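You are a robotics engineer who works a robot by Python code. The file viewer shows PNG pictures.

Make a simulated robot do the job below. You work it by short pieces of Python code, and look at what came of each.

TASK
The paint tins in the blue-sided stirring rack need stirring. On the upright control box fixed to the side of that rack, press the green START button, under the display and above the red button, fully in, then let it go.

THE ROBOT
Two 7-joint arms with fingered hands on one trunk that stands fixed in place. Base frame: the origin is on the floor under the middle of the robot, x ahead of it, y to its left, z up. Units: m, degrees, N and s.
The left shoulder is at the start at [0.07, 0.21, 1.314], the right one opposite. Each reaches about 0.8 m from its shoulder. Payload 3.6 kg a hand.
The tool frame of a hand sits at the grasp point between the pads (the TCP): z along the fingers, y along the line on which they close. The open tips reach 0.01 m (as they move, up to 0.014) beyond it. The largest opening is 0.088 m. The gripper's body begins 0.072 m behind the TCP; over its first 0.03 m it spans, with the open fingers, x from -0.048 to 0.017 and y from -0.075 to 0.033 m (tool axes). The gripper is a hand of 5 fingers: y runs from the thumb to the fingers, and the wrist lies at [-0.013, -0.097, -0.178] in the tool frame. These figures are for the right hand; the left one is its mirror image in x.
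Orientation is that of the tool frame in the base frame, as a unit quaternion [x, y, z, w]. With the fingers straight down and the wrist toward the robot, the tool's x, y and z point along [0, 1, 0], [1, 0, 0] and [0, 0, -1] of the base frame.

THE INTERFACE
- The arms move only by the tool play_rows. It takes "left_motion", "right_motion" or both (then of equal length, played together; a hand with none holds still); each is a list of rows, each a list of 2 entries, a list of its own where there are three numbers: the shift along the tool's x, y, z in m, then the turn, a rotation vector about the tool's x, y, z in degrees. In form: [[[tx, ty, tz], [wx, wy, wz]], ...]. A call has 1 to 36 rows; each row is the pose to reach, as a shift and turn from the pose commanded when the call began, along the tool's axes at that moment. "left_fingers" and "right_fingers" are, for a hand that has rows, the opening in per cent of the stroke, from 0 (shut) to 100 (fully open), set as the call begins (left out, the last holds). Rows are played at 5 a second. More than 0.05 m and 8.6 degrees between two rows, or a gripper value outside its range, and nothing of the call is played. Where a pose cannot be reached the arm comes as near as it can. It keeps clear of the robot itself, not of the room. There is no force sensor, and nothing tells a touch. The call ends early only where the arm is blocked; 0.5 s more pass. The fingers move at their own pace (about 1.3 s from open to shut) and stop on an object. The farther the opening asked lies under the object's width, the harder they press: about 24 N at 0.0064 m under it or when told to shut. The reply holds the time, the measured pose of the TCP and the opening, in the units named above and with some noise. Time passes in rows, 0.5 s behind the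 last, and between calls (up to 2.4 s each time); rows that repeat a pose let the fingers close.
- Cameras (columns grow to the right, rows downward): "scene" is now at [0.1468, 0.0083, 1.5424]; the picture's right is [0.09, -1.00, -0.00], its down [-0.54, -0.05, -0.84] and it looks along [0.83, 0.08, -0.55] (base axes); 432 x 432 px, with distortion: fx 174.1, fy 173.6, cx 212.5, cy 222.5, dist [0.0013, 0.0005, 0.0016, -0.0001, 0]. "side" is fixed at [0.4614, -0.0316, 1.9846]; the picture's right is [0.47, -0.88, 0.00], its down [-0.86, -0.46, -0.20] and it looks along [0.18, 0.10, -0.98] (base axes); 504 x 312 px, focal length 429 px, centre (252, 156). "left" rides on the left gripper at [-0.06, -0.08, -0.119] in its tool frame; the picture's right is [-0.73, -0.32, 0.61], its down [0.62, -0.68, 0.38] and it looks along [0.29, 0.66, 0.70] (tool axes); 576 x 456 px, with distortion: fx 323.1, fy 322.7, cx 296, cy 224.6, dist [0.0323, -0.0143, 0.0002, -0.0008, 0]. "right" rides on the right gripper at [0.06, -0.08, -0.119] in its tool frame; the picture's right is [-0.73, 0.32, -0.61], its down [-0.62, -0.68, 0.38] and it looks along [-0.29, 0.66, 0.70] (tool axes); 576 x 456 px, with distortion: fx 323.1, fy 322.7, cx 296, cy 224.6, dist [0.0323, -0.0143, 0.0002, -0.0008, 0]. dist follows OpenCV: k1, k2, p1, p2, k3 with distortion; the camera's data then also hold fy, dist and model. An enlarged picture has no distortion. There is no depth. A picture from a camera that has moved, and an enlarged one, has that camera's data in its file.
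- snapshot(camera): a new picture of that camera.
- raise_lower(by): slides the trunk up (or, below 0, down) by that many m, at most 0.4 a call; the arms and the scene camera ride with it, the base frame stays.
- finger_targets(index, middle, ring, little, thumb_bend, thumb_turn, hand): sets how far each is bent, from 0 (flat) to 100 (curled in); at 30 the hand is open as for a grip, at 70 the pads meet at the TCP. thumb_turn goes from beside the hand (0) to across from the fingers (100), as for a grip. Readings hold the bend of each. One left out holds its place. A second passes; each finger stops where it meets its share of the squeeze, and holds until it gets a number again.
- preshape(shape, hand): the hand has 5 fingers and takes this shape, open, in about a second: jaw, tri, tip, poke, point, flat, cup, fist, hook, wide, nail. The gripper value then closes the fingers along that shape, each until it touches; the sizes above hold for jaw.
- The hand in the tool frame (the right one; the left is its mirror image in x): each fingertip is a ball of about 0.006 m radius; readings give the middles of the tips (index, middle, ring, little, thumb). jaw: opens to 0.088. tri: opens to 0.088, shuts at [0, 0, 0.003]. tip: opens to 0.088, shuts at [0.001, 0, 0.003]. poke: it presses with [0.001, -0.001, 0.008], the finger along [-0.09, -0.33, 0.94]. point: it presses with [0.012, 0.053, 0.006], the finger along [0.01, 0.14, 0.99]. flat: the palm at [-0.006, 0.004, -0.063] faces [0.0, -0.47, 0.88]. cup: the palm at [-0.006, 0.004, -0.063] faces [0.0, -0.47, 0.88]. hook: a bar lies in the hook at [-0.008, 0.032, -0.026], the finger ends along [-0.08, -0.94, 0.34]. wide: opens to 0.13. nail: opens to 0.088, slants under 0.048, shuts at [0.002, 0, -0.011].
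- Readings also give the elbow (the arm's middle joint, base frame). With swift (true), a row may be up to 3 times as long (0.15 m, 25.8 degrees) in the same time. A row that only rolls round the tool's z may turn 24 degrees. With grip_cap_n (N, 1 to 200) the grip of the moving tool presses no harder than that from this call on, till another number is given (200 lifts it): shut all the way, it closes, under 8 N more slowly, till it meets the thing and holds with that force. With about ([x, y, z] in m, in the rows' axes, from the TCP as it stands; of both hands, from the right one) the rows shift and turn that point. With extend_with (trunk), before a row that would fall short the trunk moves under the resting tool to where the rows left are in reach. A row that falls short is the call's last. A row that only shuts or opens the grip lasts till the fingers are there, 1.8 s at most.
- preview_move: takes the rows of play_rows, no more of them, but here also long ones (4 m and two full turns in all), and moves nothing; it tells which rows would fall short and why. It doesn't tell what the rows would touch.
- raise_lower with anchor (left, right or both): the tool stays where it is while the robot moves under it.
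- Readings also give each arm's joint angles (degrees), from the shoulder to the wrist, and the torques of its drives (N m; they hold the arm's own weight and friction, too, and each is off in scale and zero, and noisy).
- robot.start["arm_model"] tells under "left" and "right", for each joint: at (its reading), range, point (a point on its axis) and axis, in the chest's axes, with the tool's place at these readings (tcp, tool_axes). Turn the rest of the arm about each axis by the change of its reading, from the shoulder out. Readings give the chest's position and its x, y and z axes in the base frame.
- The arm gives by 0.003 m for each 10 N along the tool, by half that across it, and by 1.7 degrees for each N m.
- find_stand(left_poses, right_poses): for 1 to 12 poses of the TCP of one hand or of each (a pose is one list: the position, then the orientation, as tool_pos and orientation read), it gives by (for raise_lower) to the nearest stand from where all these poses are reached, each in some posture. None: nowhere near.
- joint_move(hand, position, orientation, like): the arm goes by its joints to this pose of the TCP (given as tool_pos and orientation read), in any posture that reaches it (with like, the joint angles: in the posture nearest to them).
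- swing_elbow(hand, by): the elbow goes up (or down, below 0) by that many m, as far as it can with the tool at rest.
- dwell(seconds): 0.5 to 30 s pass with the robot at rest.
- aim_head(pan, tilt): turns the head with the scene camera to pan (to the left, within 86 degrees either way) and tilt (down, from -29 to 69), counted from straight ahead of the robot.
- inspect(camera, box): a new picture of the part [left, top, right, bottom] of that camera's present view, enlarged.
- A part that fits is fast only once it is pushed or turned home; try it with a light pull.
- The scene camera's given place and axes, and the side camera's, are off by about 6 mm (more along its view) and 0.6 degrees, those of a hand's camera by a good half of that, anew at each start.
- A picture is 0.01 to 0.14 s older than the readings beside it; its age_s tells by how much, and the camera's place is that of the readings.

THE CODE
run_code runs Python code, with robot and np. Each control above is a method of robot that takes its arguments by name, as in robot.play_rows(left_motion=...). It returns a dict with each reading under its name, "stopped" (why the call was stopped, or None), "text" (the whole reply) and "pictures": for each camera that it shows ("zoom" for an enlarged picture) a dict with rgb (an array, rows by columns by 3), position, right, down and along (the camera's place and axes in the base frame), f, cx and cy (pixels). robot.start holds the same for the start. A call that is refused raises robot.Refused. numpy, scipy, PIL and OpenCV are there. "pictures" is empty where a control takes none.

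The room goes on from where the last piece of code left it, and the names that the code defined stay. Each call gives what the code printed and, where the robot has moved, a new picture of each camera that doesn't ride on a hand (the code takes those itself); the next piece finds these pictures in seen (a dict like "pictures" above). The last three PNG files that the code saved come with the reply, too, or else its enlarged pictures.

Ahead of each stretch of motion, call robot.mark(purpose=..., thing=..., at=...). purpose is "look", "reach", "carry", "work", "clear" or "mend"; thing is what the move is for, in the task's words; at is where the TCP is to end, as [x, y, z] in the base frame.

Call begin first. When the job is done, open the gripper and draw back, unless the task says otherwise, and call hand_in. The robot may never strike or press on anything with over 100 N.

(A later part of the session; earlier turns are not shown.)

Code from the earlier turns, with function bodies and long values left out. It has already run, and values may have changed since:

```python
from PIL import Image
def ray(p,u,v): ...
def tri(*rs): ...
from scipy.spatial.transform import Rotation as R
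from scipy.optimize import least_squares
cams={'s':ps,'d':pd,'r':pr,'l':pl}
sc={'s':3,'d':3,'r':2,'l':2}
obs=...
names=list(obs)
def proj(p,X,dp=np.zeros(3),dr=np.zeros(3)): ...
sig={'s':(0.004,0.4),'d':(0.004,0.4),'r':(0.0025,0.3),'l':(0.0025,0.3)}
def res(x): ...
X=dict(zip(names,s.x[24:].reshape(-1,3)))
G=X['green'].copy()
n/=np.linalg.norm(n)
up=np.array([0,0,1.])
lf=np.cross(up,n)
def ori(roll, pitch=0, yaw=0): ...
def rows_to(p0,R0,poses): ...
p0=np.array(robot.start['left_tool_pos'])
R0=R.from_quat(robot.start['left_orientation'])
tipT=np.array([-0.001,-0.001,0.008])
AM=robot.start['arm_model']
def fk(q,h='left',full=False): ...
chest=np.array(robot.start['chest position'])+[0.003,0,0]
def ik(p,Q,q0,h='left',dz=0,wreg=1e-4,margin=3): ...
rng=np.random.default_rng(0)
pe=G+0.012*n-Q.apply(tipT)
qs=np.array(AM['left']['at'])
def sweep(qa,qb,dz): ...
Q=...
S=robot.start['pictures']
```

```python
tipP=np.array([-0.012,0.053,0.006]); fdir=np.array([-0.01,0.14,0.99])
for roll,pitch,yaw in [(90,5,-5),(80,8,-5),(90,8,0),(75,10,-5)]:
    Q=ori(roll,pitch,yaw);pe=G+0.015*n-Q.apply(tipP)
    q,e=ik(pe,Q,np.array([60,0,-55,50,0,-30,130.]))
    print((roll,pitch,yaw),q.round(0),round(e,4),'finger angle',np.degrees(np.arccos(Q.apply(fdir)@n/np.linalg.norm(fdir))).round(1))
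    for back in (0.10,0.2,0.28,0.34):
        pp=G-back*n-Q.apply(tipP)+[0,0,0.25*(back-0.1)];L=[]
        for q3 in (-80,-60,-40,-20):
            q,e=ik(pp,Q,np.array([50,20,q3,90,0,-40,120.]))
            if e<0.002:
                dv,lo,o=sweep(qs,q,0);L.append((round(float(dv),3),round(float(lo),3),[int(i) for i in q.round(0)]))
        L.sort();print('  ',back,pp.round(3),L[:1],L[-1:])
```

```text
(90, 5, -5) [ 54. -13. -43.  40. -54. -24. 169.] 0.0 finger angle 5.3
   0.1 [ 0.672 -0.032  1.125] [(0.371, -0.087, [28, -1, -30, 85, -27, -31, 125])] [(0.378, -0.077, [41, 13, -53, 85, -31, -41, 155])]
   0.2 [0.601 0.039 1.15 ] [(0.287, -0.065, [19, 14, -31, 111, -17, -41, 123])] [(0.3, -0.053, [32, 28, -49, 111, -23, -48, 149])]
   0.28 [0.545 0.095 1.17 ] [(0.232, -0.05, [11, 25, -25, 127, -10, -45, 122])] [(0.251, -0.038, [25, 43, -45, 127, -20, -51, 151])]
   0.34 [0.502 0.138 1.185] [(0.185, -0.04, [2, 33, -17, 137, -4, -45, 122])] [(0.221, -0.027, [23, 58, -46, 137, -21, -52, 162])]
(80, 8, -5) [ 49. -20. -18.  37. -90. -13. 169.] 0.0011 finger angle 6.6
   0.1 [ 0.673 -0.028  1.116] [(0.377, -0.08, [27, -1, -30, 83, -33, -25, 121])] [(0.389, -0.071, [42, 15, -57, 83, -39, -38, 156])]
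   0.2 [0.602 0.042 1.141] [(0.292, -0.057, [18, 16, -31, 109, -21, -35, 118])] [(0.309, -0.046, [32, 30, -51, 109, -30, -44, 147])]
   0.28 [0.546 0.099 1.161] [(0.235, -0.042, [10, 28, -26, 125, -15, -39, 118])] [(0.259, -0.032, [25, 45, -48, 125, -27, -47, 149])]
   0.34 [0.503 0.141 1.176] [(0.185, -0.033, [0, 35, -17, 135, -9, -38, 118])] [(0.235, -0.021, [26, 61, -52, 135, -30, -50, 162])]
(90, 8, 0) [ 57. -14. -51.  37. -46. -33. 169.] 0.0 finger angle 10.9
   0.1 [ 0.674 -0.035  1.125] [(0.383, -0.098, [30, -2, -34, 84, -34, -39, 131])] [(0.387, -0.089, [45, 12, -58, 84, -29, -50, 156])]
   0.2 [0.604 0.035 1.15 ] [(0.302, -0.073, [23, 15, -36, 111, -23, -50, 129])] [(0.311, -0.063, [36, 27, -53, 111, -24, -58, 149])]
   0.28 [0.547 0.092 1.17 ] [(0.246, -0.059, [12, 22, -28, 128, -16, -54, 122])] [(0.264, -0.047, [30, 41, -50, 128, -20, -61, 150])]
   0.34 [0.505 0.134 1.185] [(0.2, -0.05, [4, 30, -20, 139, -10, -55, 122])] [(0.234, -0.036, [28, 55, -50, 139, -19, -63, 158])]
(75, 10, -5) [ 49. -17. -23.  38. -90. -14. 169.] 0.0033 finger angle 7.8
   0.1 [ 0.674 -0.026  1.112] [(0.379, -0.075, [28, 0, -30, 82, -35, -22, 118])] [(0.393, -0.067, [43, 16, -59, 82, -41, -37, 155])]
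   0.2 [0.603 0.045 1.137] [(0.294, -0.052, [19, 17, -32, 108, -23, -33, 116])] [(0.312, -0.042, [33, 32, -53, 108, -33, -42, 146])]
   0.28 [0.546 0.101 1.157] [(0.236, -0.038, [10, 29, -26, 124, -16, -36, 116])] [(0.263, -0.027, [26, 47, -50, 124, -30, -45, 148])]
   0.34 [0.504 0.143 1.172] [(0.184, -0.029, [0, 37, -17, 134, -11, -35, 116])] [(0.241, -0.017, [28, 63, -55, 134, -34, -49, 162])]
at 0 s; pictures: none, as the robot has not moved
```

```python
dz=-0.12
for roll,pitch,yaw in [(80,3,-5),(70,5,-3),(60,5,-3),(70,0,-3)]:
    Q=ori(roll,pitch,yaw);pe=G+0.015*n-Q.apply(tipP)
    print((roll,pitch,yaw),'finger angle',np.degrees(np.arccos(Q.apply(fdir)@n/np.linalg.norm(fdir))).round(1))
    best=[]
    for back in (0.28,0.31,0.34):
      for side in (0,0.05,-0.05):
        for dp in (0,15,30):
          Qs=ori(roll,pitch+dp,yaw);pp=G-back*n+side*lf-Q.apply(tipP)+[0,0,-0.02]
          for q3 in (-45,-25):
            q,e=ik(pp,Qs,np.array([20,40,q3,130,0,-45,120.]),dz=dz)
            if e<0.002:
                dv,lo,o=sweep(qs,q,dz)
                if dv<0.19 and lo>-0.045: best.append((back,round(float(dv),3),round(float(lo),3),side,dp,pp.round(3).tolist(),[int(i) for i in q.round(0)]))
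    best.sort()
    for b in best[:4]:print('   ',b)
    if best:
        b=best[0];q=np.array(b[-1],float);Qs=ori(roll,pitch+b[4],yaw)
        for t in np.linspace(0,1,21):
            q,e=ik(np.array(b[5])*(1-t)+pe*t,Qs*R.from_rotvec((Qs.inv()*Q).as_rotvec()*min(1,t*1.6)),q,dz=dz,wreg=1e-3)
        print('  end',q.round(0),e)
```

```text
(80, 3, -5) finger angle 3.0
    (0.34, 0.168, -0.021, 0.05, 0, [0.54, 0.175, 1.096], [7, 41, -15, 130, -4, -34, 125])
    (0.34, 0.17, -0.02, 0.05, 0, [0.54, 0.175, 1.096], [8, 44, -17, 130, -7, -34, 130])
    (0.34, 0.174, -0.018, 0.05, 15, [0.54, 0.175, 1.096], [19, 52, -22, 133, 10, -49, 119])
    (0.34, 0.18, -0.016, 0.05, 15, [0.54, 0.175, 1.096], [23, 57, -28, 133, 7, -49, 126])
  end [ 53. -16. -27.  53. -44. -22. 134.] 4.6883143554171664e-06
(70, 5, -3) finger angle 4.7
    (0.34, 0.174, -0.017, 0.05, 0, [0.543, 0.178, 1.088], [6, 39, -14, 127, -12, -28, 121])
    (0.34, 0.176, -0.016, 0.05, 0, [0.543, 0.178, 1.088], [6, 41, -16, 127, -15, -28, 125])
    (0.34, 0.177, -0.015, 0.05, 15, [0.543, 0.178, 1.088], [17, 53, -24, 131, 3, -43, 115])
    (0.34, 0.183, -0.013, 0.05, 15, [0.543, 0.178, 1.088], [21, 57, -29, 131, -1, -43, 122])
  end [ 52. -19. -20.  49. -66. -16. 138.] 1.3029566340512066e-05
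(60, 5, -3) finger angle 3.7
    (0.34, 0.178, -0.008, 0.05, 15, [0.547, 0.182, 1.08], [15, 54, -23, 128, -5, -32, 114])
    (0.34, 0.18, -0.01, 0.05, 0, [0.547, 0.182, 1.08], [3, 36, -12, 123, -17, -16, 114])
    (0.34, 0.182, -0.009, 0.05, 0, [0.547, 0.182, 1.08], [4, 37, -12, 123, -19, -17, 117])
    (0.34, 0.184, -0.007, 0.05, 15, [0.547, 0.182, 1.08], [17, 57, -28, 128, -9, -33, 120])
  end [ 55. -13. -32.  44. -90. -17. 169.] 0.0012761682208204486
(70, 0, -3) finger angle 5.5
    (0.34, 0.178, -0.016, 0.05, 15, [0.545, 0.176, 1.087], [13, 49, -21, 130, -3, -39, 118])
    (0.34, 0.18, -0.019, 0.05, 0, [0.545, 0.176, 1.087], [3, 32, -12, 125, -14, -22, 119])
    (0.34, 0.181, -0.018, 0.05, 0, [0.545, 0.176, 1.087], [4, 34, -13, 125, -17, -22, 123])
    (0.34, 0.183, -0.014, 0.05, 15, [0.545, 0.176, 1.087], [16, 53, -25, 130, -7, -39, 125])
  end [ 53. -18. -23.  45. -90. -17. 169.] 0.001909527753716202
at 0 s; pictures: none, as the robot has not moved
```

```python
Qs=ori(85,8,0); pst=G-0.33*n+0.04*lf-Qs.apply(tipP); pst[2]=1.245
q,e=ik(pst,Qs,np.array([16,50,-25,131,0,-47,125.]))
dv,lo,o=sweep(qs,q,0);print(pst.round(3),q.round(0),e,dv,lo);print(o[::4].round(3))
assert dv<0.2 and lo>-0.05
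fl=lambda a:[float(i) for i in a]
robot.mark(purpose='reach',thing='green START button',at=fl(pst))
r=robot.preshape(shape='point',hand='left')
r=robot.joint_move(hand='left',position=fl(pst),orientation=fl(Qs.as_quat()),like=fl(q))
print(r['text'])
```

```text
[0.54  0.157 1.245] [ 21.  43. -24. 135.  -1. -57. 128.] 2.3970923225238626e-08 0.19656158571854312 -0.04242383723401885
[[0.483 0.159 1.283]
 [0.508 0.279 1.291]
 [0.512 0.346 1.26 ]
 [0.522 0.342 1.218]
 [0.539 0.271 1.204]
 [0.54  0.157 1.245]]
clock: 5.5
left_tool_pos: [0.5418, 0.1562, 1.2452]
left_orientation: [0.318, 0.685, -0.224, 0.617]
left_gripper_width: 0.0
left_shape: point
left_bend: [29.0, 100.0, 100.0, 100.0, 99.0, 87.0]
left_fingertips: [[-0.0117, 0.0526, 0.0004], [0.0075, -0.0062, -0.0481], [0.0214, -0.0089, -0.0528], [0.0311, -0.0092, -0.056], [-0.0144, 0.0255, -0.0232]]
left_joint angles: [64.9, 65.2, -76.2, 135.4, -9.3, -61.0, 168.4]
left_joint torques: [9.13, 3.12, 6.04, 1.32, -0.65, -0.08, 0.1]
left_elbow: [0.2148, 0.4745, 1.2491]
right_tool_pos: [0.435, -0.1884, 1.3203]
right_orientation: [0.708, 0.707, 0.0, 0.0]
right_gripper_width: 0.0877
right_shape: jaw
right_bend: [30.0, 30.0, 30.0, 30.0, 30.0, 97.0]
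right_fingertips: [[0.0049, 0.0494, 0.002], [-0.0093, 0.0495, 0.0029], [-0.0224, 0.0488, -0.0006], [-0.0364, 0.0483, -0.0153], [-0.0005, -0.0493, 0.0005]]
right_joint angles: [-12.0, 134.4, 38.8, 125.7, 103.3, -59.5, 64.0]
right_joint torques: [6.05, 4.77, 4.05, -3.85, -0.38, 0.23, 0.01]
right_elbow: [0.1392, -0.4184, 1.5271]
trunk travel left (down, up): [-0.85, 0.09]
chest position: [0.0017, -0.0, 1.3119]
chest axes: [[1.0, 0.0, -0.002], [0.0, 1.0, -0.0002], [0.002, 0.0002, 1.0]]
head pan, tilt: [5.2, 33.0]
at 5 s; pictures: scene, side
```

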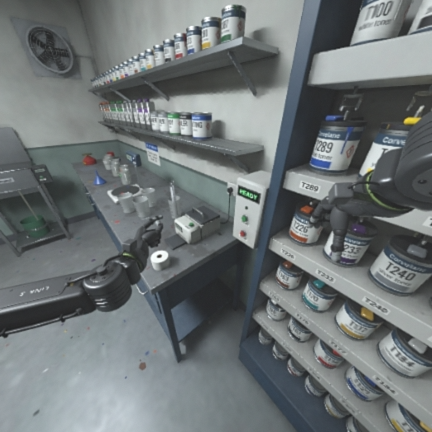

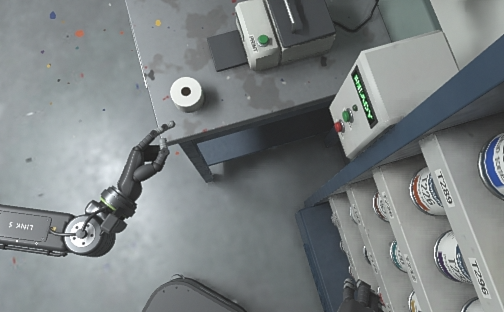

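```python
last=r
pc=pst.copy();Rc=Qs
def path(p0,Q0,p1,Q1,N,ease=True):
    out=[]
    for i in range(1,N+1):
        t=i/N; s=(3*t*t-2*t**3) if ease else t
        out.append((p0+(p1-p0)*s,Q0*R.from_rotvec((Q0.inv()*Q1).as_rotvec()*s)))
    return out
for d in (0,0.06,0.12):
  for roll,pitch,yaw in [(85,8,0),(70,8,0),(60,10,0),(70,8,6)]:
    Q=ori(roll,pitch,yaw);pe=G+0.015*n-Q.apply(tipP)+[0,0,d]
    ps_=path(pc,Rc,pe-0.095*n,Q,10)+path(pe-0.095*n,Q,pe,Q,8,False)
    print(d,(roll,pitch,yaw),robot.preview_move(left_motion=rows_to(pc,Rc,ps_))['text'].split('\n')[0])
h=robot.snapshot(camera='left')['pictures']['left'];Image.fromarray(h['rgb']).save('c.png')
print(proj(h,G))
```

```text
0 (85, 8, 0) every row is in reach
0 (70, 8, 0) left hand would fall short: row 16, 17, 18 (row 16: joint 7 at its end (1 is at the shoulder); short by 0.008 m and 0.0 degrees; the last pose is in reach with the trunk moved by -0.05 m; with extend_with the robot looks for a place from which the rows are in reach)
0 (60, 10, 0) left hand would fall short: row 14, 15, 16, 17, 18 (row 14: joint 7 at its end (1 is at the shoulder); short by 0.006 m and 0.0 degrees; the last pose is in reach with the trunk moved by -0.05 m; with extend_with the robot looks for a place from which the rows are in reach)
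0 (70, 8, 6) left hand would fall short: row 16, 17, 18 (row 16: joint 7 at its end (1 is at the shoulder); short by 0.009 m and 0.0 degrees; the last pose is in reach with the trunk moved by -0.1 m; with extend_with the robot looks for a place from which the rows are in reach)
0.06 (85, 8, 0) every row is in reach
0.06 (70, 8, 0) every row is in reach
0.06 (60, 10, 0) every row is in reach
0.06 (70, 8, 6) every row is in reach
0.12 (85, 8, 0) every row is in reach
0.12 (70, 8, 0) every row is in reach
0.12 (60, 10, 0) every row is in reach
0.12 (70, 8, 6) every row is in reach
[425.86459476 375.45438878]
at 5 s; pictures: scene, side, c.png
```

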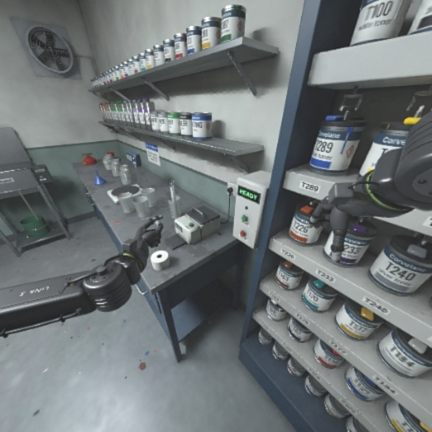

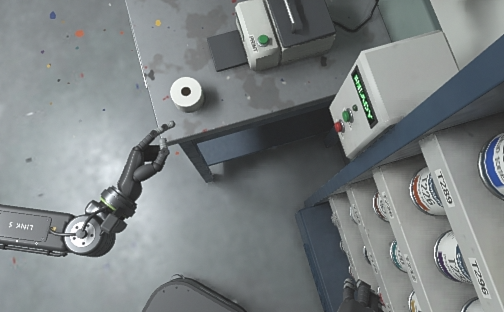

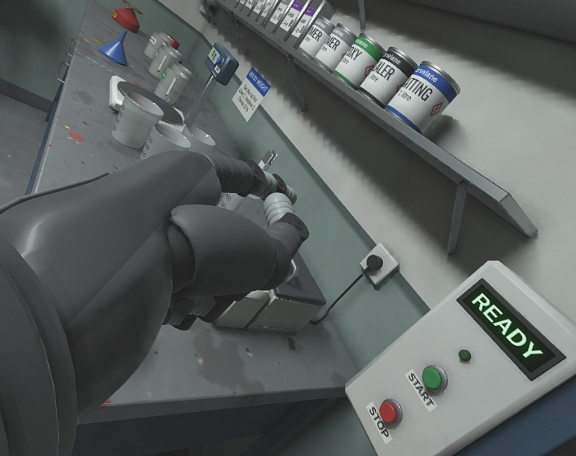

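```python
z=robot.inspect(camera='left',box=[335,265,576,456]); pl2=z['pictures']['zoom']
print({k:v for k,v in pl2.items() if k!='rgb'})
Image.fromarray(pl2['rgb']).resize((pl2['rgb'].shape[1]*2,pl2['rgb'].shape[0]*2),Image.LANCZOS).save('a.png')
for k in names: print(k,(proj(pl2,X[k])*2).round(0))
```

```text
{'position': array([0.4027, 0.1746, 1.3136]), 'right': array([ 0.2227, -0.7642,  0.6053]), 'down': array([-0.2419, -0.6448, -0.7251]), 'along': array([ 0.9443,  0.0151, -0.3285]), 'f': 777.4, 'cx': -90.7, 'cy': -95.9, 'age_s': 0.119}
green [444. 534.]
red [240. 695.]
lamp [607. 422.]
dTL [698.  55.]
dBL [575. 160.]
dTR [1080.  428.]
dBR [921. 540.]
bBL [ 44. 584.]
bBR [ 264. 1023.]
cTR [1194.  400.]
stBR [441. 690.]
stBL [329. 516.]
spBR [234. 841.]
at 5 s; pictures: a.png
```

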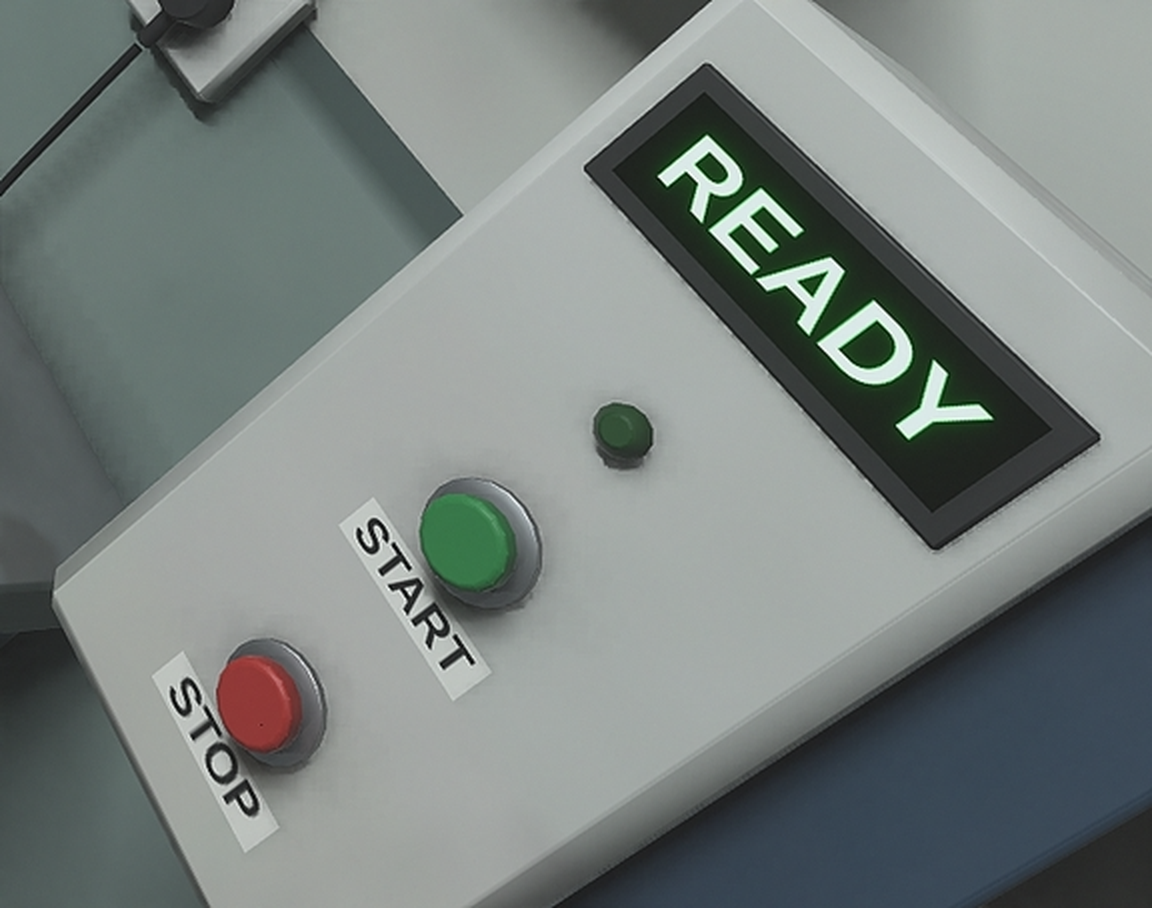

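```python
cams['l2']=pl2;sc['l2']=2
for k,uv in {'green':(461,544),'red':(253,705),'lamp':(621,432),'dTL':(707,64),'dBL':(584,169),'dTR':(1100,437),'dBR':(934,549),'bBL':(54,598),'stBR':(455,701),'stBL':(339,526),'spBR':(246,852)}.items(): obs[k]['l2']=uv
grp=['s','d','r','l']
def axes(p): return np.array([p['right'],p['down'],p['along']]).T
def projc(c,Xp,Cc,Ej=None):
    p=cams[c] if isinstance(c,str) else c
    A=axes(p);e=Cc if Ej is None else Cc+Ej
    return proj(p,Xp,A@e[:3],A@e[3:])
tipobs=[]
def bundle():
    cn=list(cams);names=list(obs)
    def res(x):
        Cc=x[:24].reshape(4,6);E=x[24:24+6*len(cn)].reshape(-1,6);Xs=x[24+6*len(cn):].reshape(-1,3);o=[]
        for i,c in enumerate(grp): o+=list(Cc[i,:3]/(sig[c][0]*np.array([1,1,1.5])))+list(Cc[i,3:]/np.radians(sig[c][1]))
        for i,c in enumerate(cn): o+=list(E[i,:3]/0.0006)+list(E[i,3:]/np.radians(0.1))
        for j,k in enumerate(names):
            for c,uv in obs[k].items():
                o+=list(projc(c,Xs[j],Cc[grp.index(c[0])],E[cn.index(c)])-np.array(uv)/sc[c])
        for p,Xp,uv,sg in tipobs: o+=list((projc(p,Xp,Cc[3])-np.array(uv))/sg)
        return np.array(o)
    s=least_squares(res,np.r_[np.zeros(24+6*len(cn)),np.ravel([X[k] for k in names])],x_scale=0.01)
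    Cc=s.x[:24].reshape(4,6);Xn=dict(zip(names,s.x[24+6*len(cn):].reshape(-1,3)))
    sd=np.sqrt(np.diag(np.linalg.inv(s.jac.T@s.jac)))[24+6*len(cn):][:3]
    print('cost',round(s.cost,1),'green',Xn['green'].round(4),'sd',sd.round(4),'left err',Cc[3,:3].round(4),np.degrees(Cc[3,3:]).round(2))
    return Xn,Cc
X,Cc=bundle(); G=X['green']
assert np.linalg.norm(G-[0.788,-0.0736,1.1363])<0.015
tipC=np.array([-0.0117,0.0526,0.0004])
Qp=ori(85,6,0)
ppre=G-(0.06+0.006)*n-Qp.apply(tipC)
robot.mark(purpose='reach',thing='green START button',at=fl(ppre))
r=robot.raise_lower(by=-0.10)
print(r['left_tool_pos'],r['left_orientation'],r['stopped'])
pc=np.array(r['left_tool_pos']);Rc=R.from_quat(r['left_orientation'])
rows=rows_to(pc,Rc,path(pc,Rc,ppre,Qp,11))
pv=robot.preview_move(left_motion=rows)['text'];print(pv)
if pv.startswith('every'):
    r=robot.play_rows(left_motion=rows);print(r['text']);print(ppre,Qp.as_quat())
    h=robot.snapshot(camera='left')['pictures']['left'];Image.fromarray(h['rgb']).resize((1152,912),Image.LANCZOS).save('c.png')
```

```text
cost 15.8 green [ 0.7847 -0.0744  1.1377] sd [0.0049 0.0017 0.003 ] left err [-0.0013 -0.0005 -0.0007] [0.05 0.   0.15]
[0.5413, 0.1566, 1.1458] [0.318, 0.685, -0.224, 0.617] None
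every row is in reach
left fingertips at the last pose, as now bent (base frame): [[0.736, -0.028, 1.137], [0.661, -0.032, 1.117], [0.656, -0.029, 1.105], [0.653, -0.025, 1.095], [0.701, -0.03, 1.14]]
clock: 10.7
left_tool_pos: [0.6997, -0.0622, 1.121]
left_orientation: [0.315, 0.673, -0.231, 0.628]
left_gripper_width: 0.0
left_shape: point
left_bend: [29.0, 100.0, 100.0, 100.0, 99.0, 87.0]
left_fingertips: [[-0.0117, 0.0526, 0.0004], [0.0075, -0.0062, -0.0481], [0.0214, -0.0089, -0.0528], [0.0311, -0.0092, -0.056], [-0.0144, 0.0255, -0.0232]]
left_joint angles: [57.3, 8.9, -60.4, 82.1, -22.5, -53.3, 151.6]
left_joint torques: [14.6, -1.36, 5.13, 3.3, -0.63, 0.31, 0.17]
left_elbow: [0.3365, 0.236, 1.0622]
right_tool_pos: [0.4349, -0.19, 1.22]
right_orientation: [0.708, 0.707, 0.001, 0.0]
right_gripper_width: 0.0877
right_shape: jaw
right_bend: [30.0, 30.0, 30.0, 30.0, 30.0, 97.0]
right_fingertips: [[0.0049, 0.0494, 0.002], [-0.0093, 0.0495, 0.0029], [-0.0224, 0.0488, -0.0006], [-0.0364, 0.0483, -0.0153], [-0.0005, -0.0493, 0.0005]]
right_joint angles: [-12.0, 134.4, 38.5, 126.1, 102.9, -59.2, 64.3]
right_joint torques: [6.19, 4.89, 4.02, -3.84, -0.37, 0.24, 0.0]
right_elbow: [0.1415, -0.4162, 1.4337]
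left joints allow a turn about the tool's z of: [60.0, -100.0]
trunk travel left (down, up): [-0.75, 0.19]
chest position: [0.0015, -0.0001, 1.2144]
chest axes: [[1.0, 0.0, -0.0026], [0.0, 1.0, 0.0008], [0.0026, -0.0008, 1.0]]
head pan, tilt: [5.2, 33.0]
[ 0.70021434 -0.06273208  1.12156921] [ 0.31359018  0.67373989 -0.22841141  0.62893879]
at 11 s; pictures: scene, side, c.png
```

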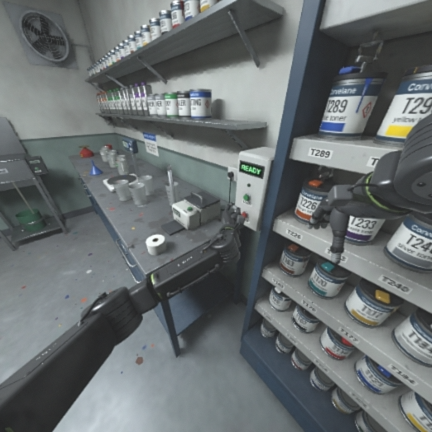

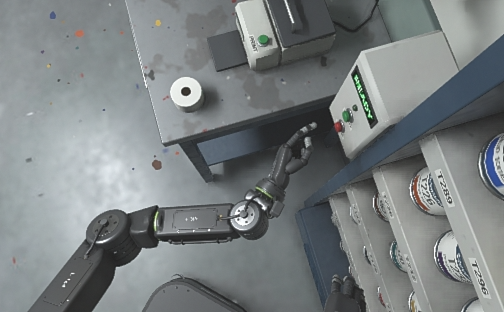

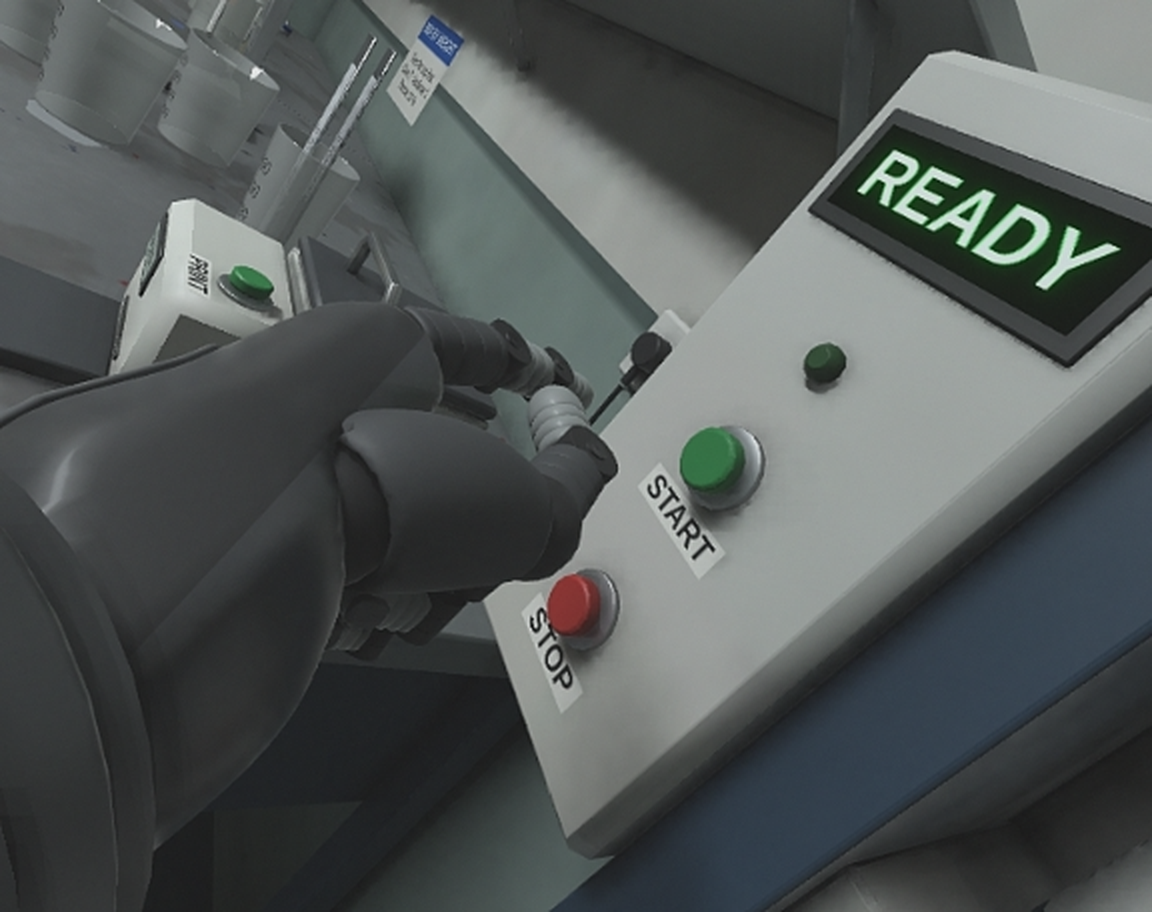

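```python
last=r;pcmd=ppre.copy()
def tipw(r): return np.array(r['left_tool_pos'])+R.from_quat(r['left_orientation']).apply(r['left_fingertips'][0])
def zoom(c,box,fn,k=2):
    p=robot.inspect(camera=c,box=box)['pictures']['zoom']
    Image.fromarray(p['rgb']).resize((p['rgb'].shape[1]*k,p['rgb'].shape[0]*k),Image.LANCZOS).save(fn);return p
pl3=zoom('left',[230,130,560,440],'a.png')
pd2=zoom('side',[285,85,385,150],'b.png')
pl3b=zoom('left',[260,160,400,270],'c.png')
T=tipw(r);print(T)
for k in names: print(k,(projc(pl3,X[k],Cc[3])*2).round(0))
print('tip l',projc(pl3b,T,Cc[3])*2,'green',projc(pl3b,G,Cc[3])*2,'tip side',projc(pd2,T,Cc[1])*2,projc(pd2,G,Cc[1])*2)
```

```text
[ 0.73769514 -0.02750257  1.13700838]
green [464. 308.]
red [264. 520.]
lamp [638. 163.]
dTL [ 742. -206.]
dBL [615. -63.]
dTR [1213.  -23.]
dBR [995. 170.]
bBL [127. 478.]
bBR [264. 859.]
cTR [1371. -103.]
stBR [459. 482.]
stBL [366. 344.]
spBR [256. 679.]
tip l [248.7794652  351.08149865] green [780.48577931 614.01737217] tip side [302.32804182 390.02205989] [596.74537643 304.5585209 ]
at 11 s; pictures: a.png, b.png, c.png
```

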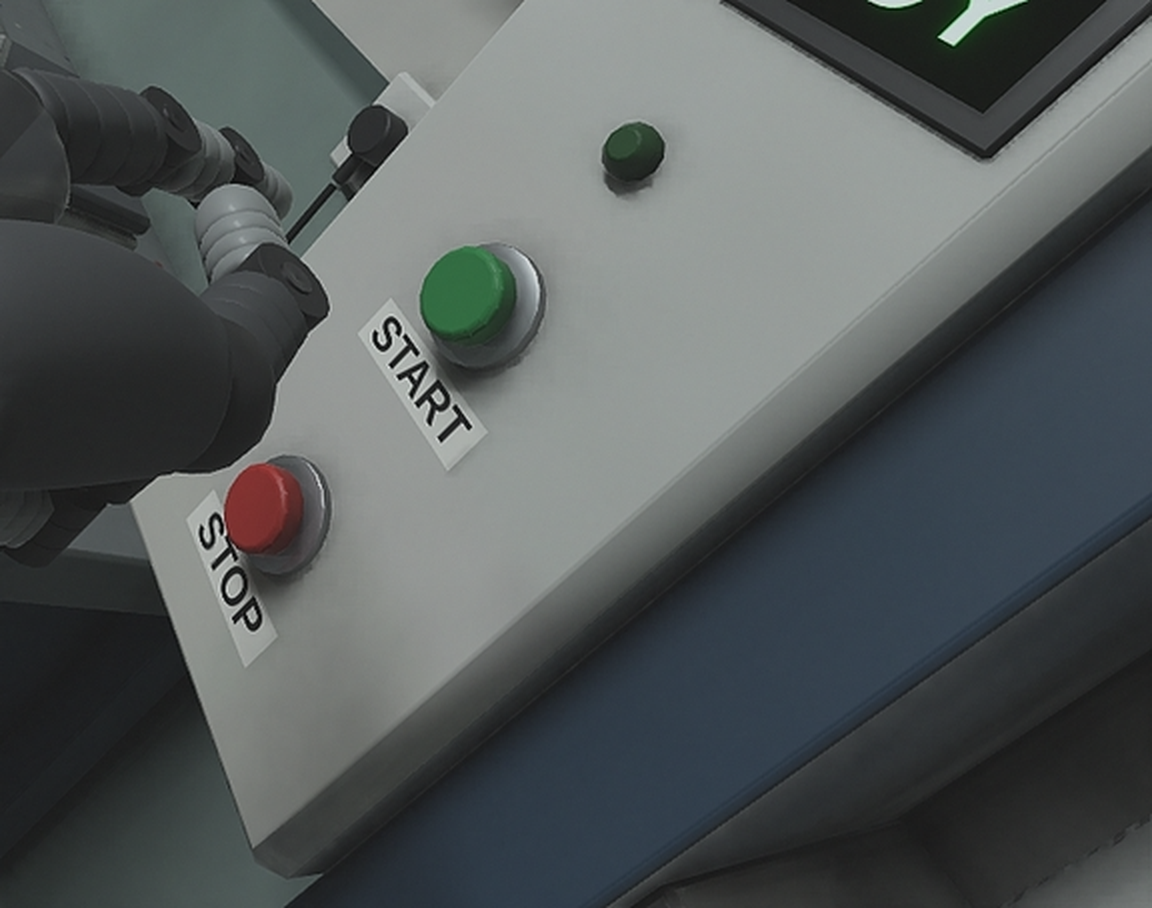

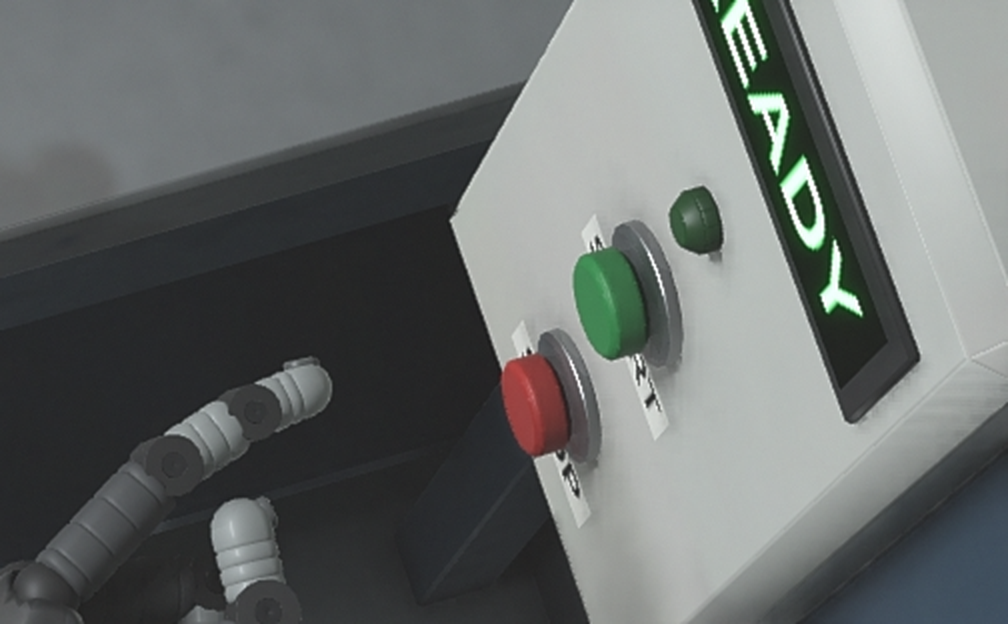

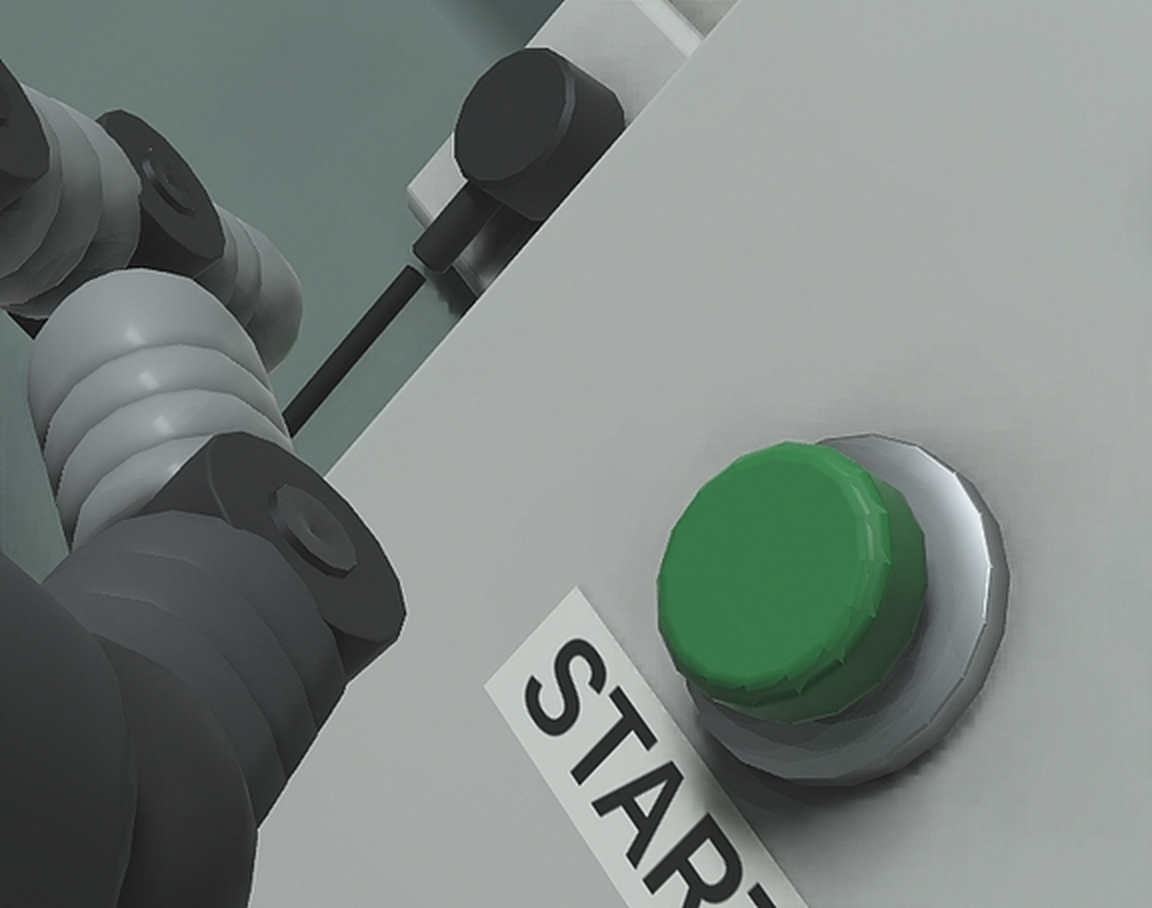

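```python
cams['l3']=pl3;sc['l3']=2
for k,uv in {'green':(460,289),'red':(256,508),'lamp':(631,150),'dBR':(987,157),'bBR':(253,850),'stBR':(450,471),'stBL':(358,332),'spBR':(247,667)}.items(): obs[k]['l3']=uv
tipobs.append((pl3b,T,(228/2,303/2),4.0))
X,Cc=bundle();G=X['green']
print('tip side',projc(pd2,T,Cc[1])*2,projc(pd2,G,Cc[1])*2,'tip l',projc(pl3b,T,Cc[3])*2,projc(pl3b,G,Cc[3])*2)
F=np.array([X[k] for k in ['bBL','bBR','cTR','stBR','stBL','spBR']]);u,sv,vt=np.linalg.svd(F-F.mean(0));print(vt[2],(G-F.mean(0))@vt[2])
d=G-T;print('along',d@n,'left',d@lf,'up',d[2])
import cv2
for p,g,fn in ((pl3b,3,'a.png'),(pd2,1,'b.png')):
    im=cv2.resize(p['rgb'],None,fx=2,fy=2,interpolation=cv2.INTER_CUBIC)
    for dep,rad,col in ((0.001,0.012,(255,255,0)),(0.008,0.012,(255,0,255)),(0.012,0.017,(0,255,255))):
        for a in np.linspace(0,2*np.pi,40):
            uv=projc(p,G+dep*n+rad*(np.cos(a)*up+np.sin(a)*lf),Cc[g])*2;cv2.circle(im,tuple(int(round(i)) for i in uv),2,col,-1)
    Image.fromarray(im).save(fn)
```

```text
cost 23.8 green [ 0.7797 -0.0733  1.1396] sd [0.0023 0.0009 0.0012] left err [ 0.0003  0.003  -0.0019] [ 0.17 -0.05 -0.01]
tip side [312.06682576 377.25386418] [594.4341263  306.14583627] tip l [229.85345056 308.71718066] [765.66458001 570.51472978]
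[-0.70748273  0.70670443  0.0060856 ] 0.012923905613582184
along 0.062078075814847714 left -0.0028357219612079234 up 0.002595065868058244
at 11 s; pictures: a.png, b.png
```

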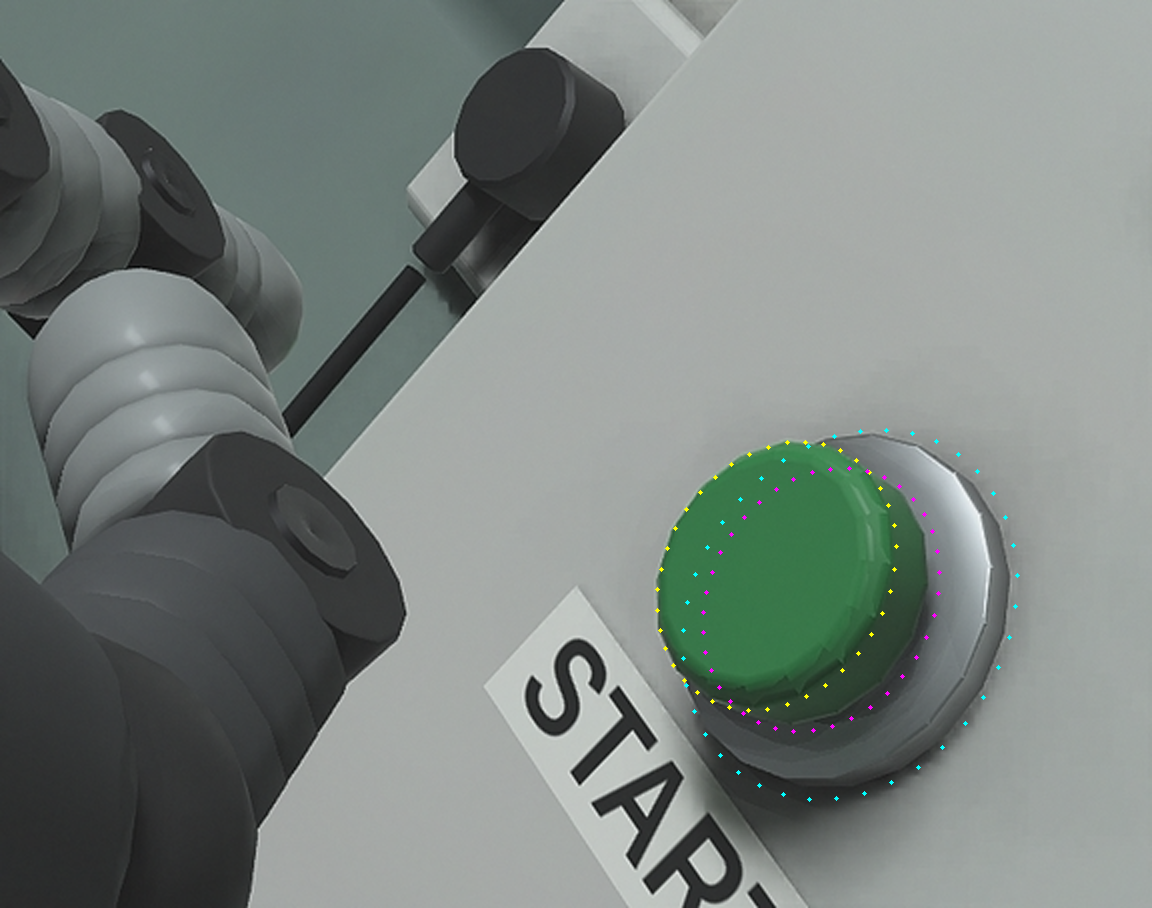

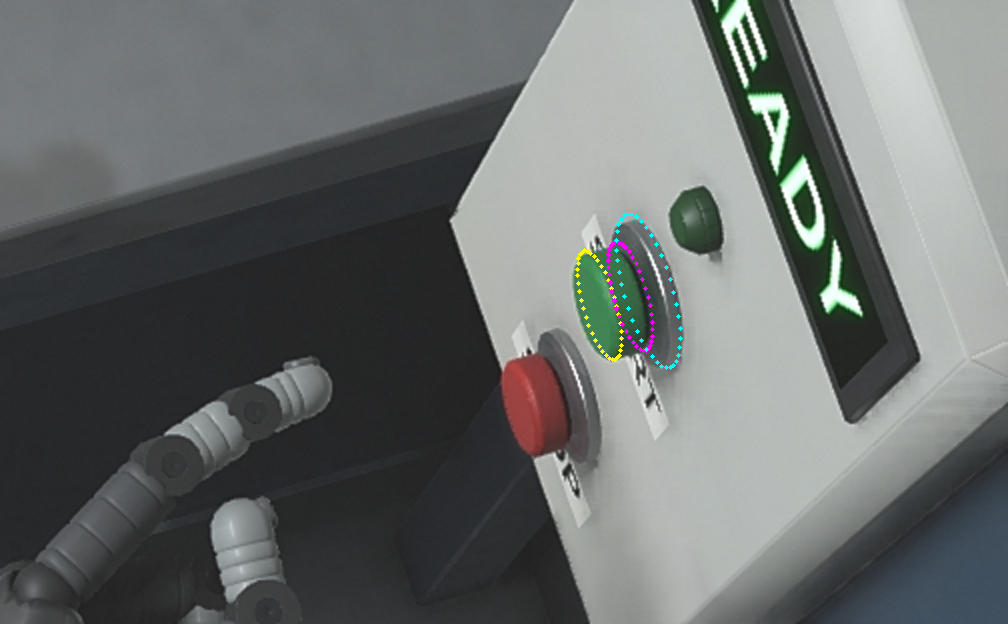

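```python
off=-0.002*lf+0.0026*up
s0=0.0622-0.006
steps=[0.008,0.022,0.036,0.046,0.052,s0,s0+0.003,s0+0.006,s0+0.008]
poses=[(pcmd+s_*n+off*min(1,s_/0.036),Qp) for s_ in steps]
rows=rows_to(pcmd,Qp,poses)
pv=robot.preview_move(left_motion=rows)['text'];print(pv)
assert pv.startswith('every')
robot.mark(purpose='work',thing='green START button',at=fl(poses[-1][0]))
r=robot.play_rows(left_motion=rows);pcmd=poses[-1][0]
print({k:v for k,v in r.items() if k.startswith('left') or k in('stopped','clock')})
T2=tipw(r);print('tip rel',(T2-G)@n+0.006,(T2-G)@lf,(T2-G)[2],'lag',(pcmd-np.array(r['left_tool_pos']))@n)
pa=zoom('side',[300,85,400,150],'a.png');pb=zoom('left',[240,130,400,260],'b.png');pc_=zoom('scene',[215,145,290,235],'c.png')
```

```text
every row is in reach
left fingertips at the last pose, as now bent (base frame): [[0.78, -0.075, 1.14], [0.705, -0.079, 1.12], [0.7, -0.076, 1.107], [0.697, -0.072, 1.098], [0.745, -0.077, 1.143]]
{'stopped': None, 'clock': 13.0, 'left_tool_pos': [0.743, -0.1092, 1.1225], 'left_orientation': [0.314, 0.674, -0.228, 0.629], 'left_gripper_width': 0.0, 'left_shape': 'point', 'left_bend': [28.0, 100.0, 100.0, 100.0, 99.0, 87.0], 'left_fingertips': [[-0.0109, 0.0537, 0.0002], [0.0075, -0.0062, -0.0481], [0.0214, -0.0089, -0.0528], [0.0311, -0.0092, -0.056], [-0.0144, 0.0255, -0.0232]], 'left_joint angles': [66.9, -2.0, -67.6, 58.9, -23.7, -47.0, 162.4], 'left_joint torques': [16.78, -2.34, 4.31, 2.62, -0.52, 0.23, 0.17], 'left_elbow': [0.3536, 0.173, 1.1072], "left joints allow a turn about the tool's z of": [30.0, -120.0]}
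tip rel 0.007190661770338414 0.001262228929195635 -0.001621689947278071 lag 0.0010919367920273883
at 14 s; pictures: scene, side, a.png, b.png, c.png
```

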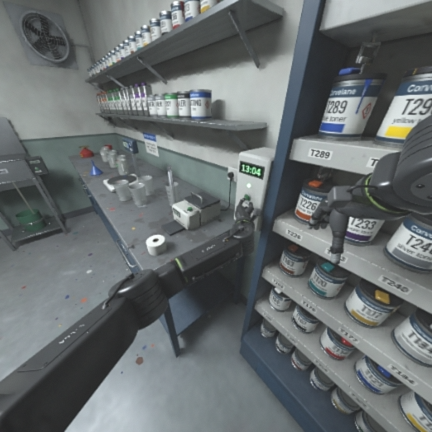

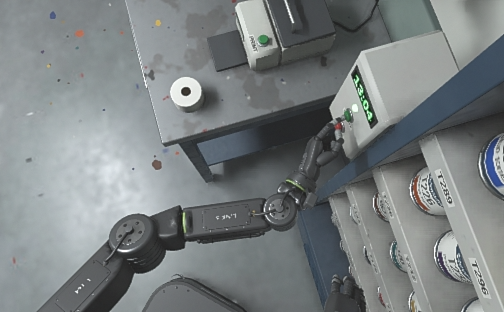

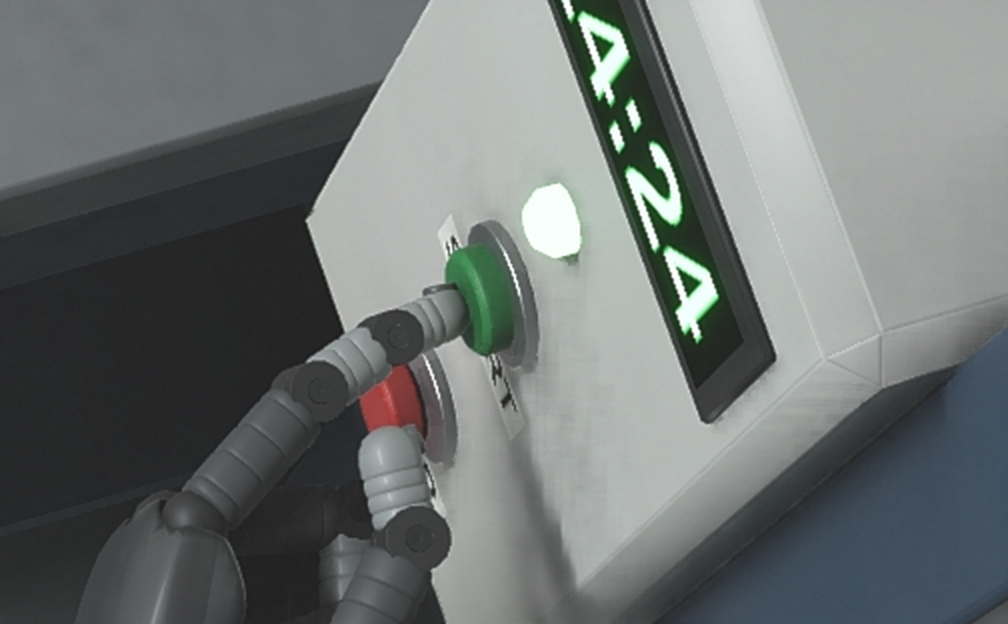

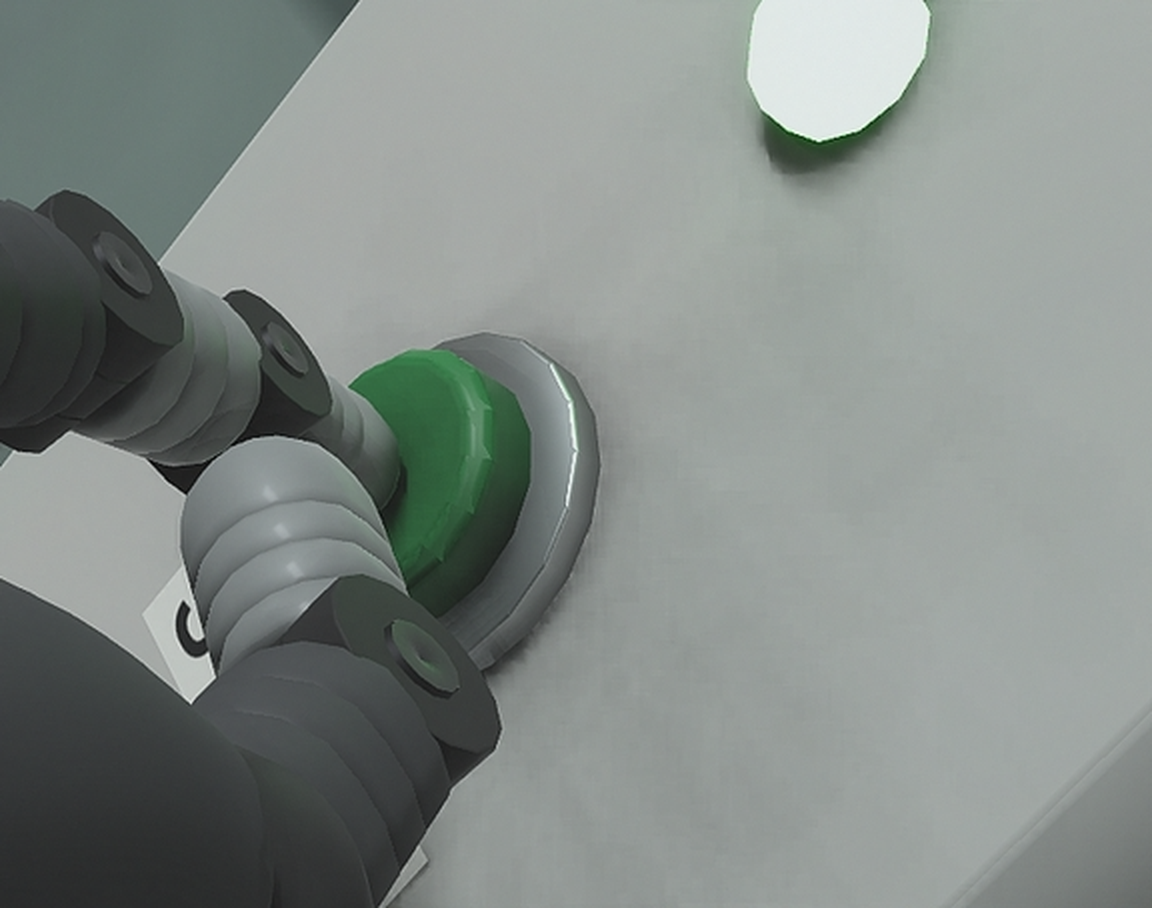

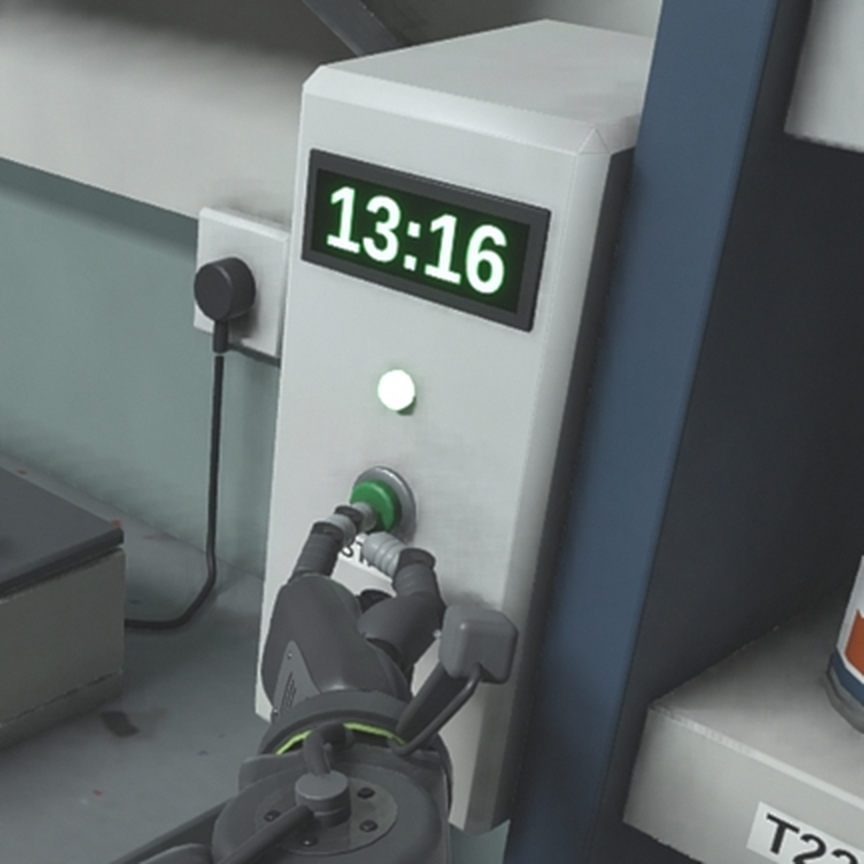

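```python
pa2=robot.inspect(camera='side',box=[285,85,385,150])['pictures']['zoom']
def gm(p):
    a=p['rgb'].astype(float);return (a[...,1]-np.maximum(a[...,0],a[...,2]))
for p in (pd2,pa2):
    m=gm(p)>18
    print([(y,int(np.where(m[y,270:335])[0].min()+270),int(np.where(m[y,270:335])[0].max()+270)) for y in (132,140,150,160,170) if m[y,270:335].any()])
print('px per mm',(projc(pd2,G+0.001*n,Cc[1])-projc(pd2,G,Cc[1])))
Image.fromarray(np.hstack([cv2.resize(p['rgb'][95:200,265:370],None,fx=6,fy=6,interpolation=cv2.INTER_CUBIC) for p in (pd2,pa2)])).save('a.png')
pb2=zoom('left',[275,165,335,230],'b.png')
```

```text
[(132, 288, 314), (140, 286, 317), (150, 287, 320), (160, 290, 321), (170, 294, 312)]
[(132, 296, 320), (140, 295, 324), (150, 305, 327), (160, 308, 327), (170, 309, 319)]
px per mm [ 2.21660758 -0.64220631]
at 17 s; pictures: a.png, b.png
```

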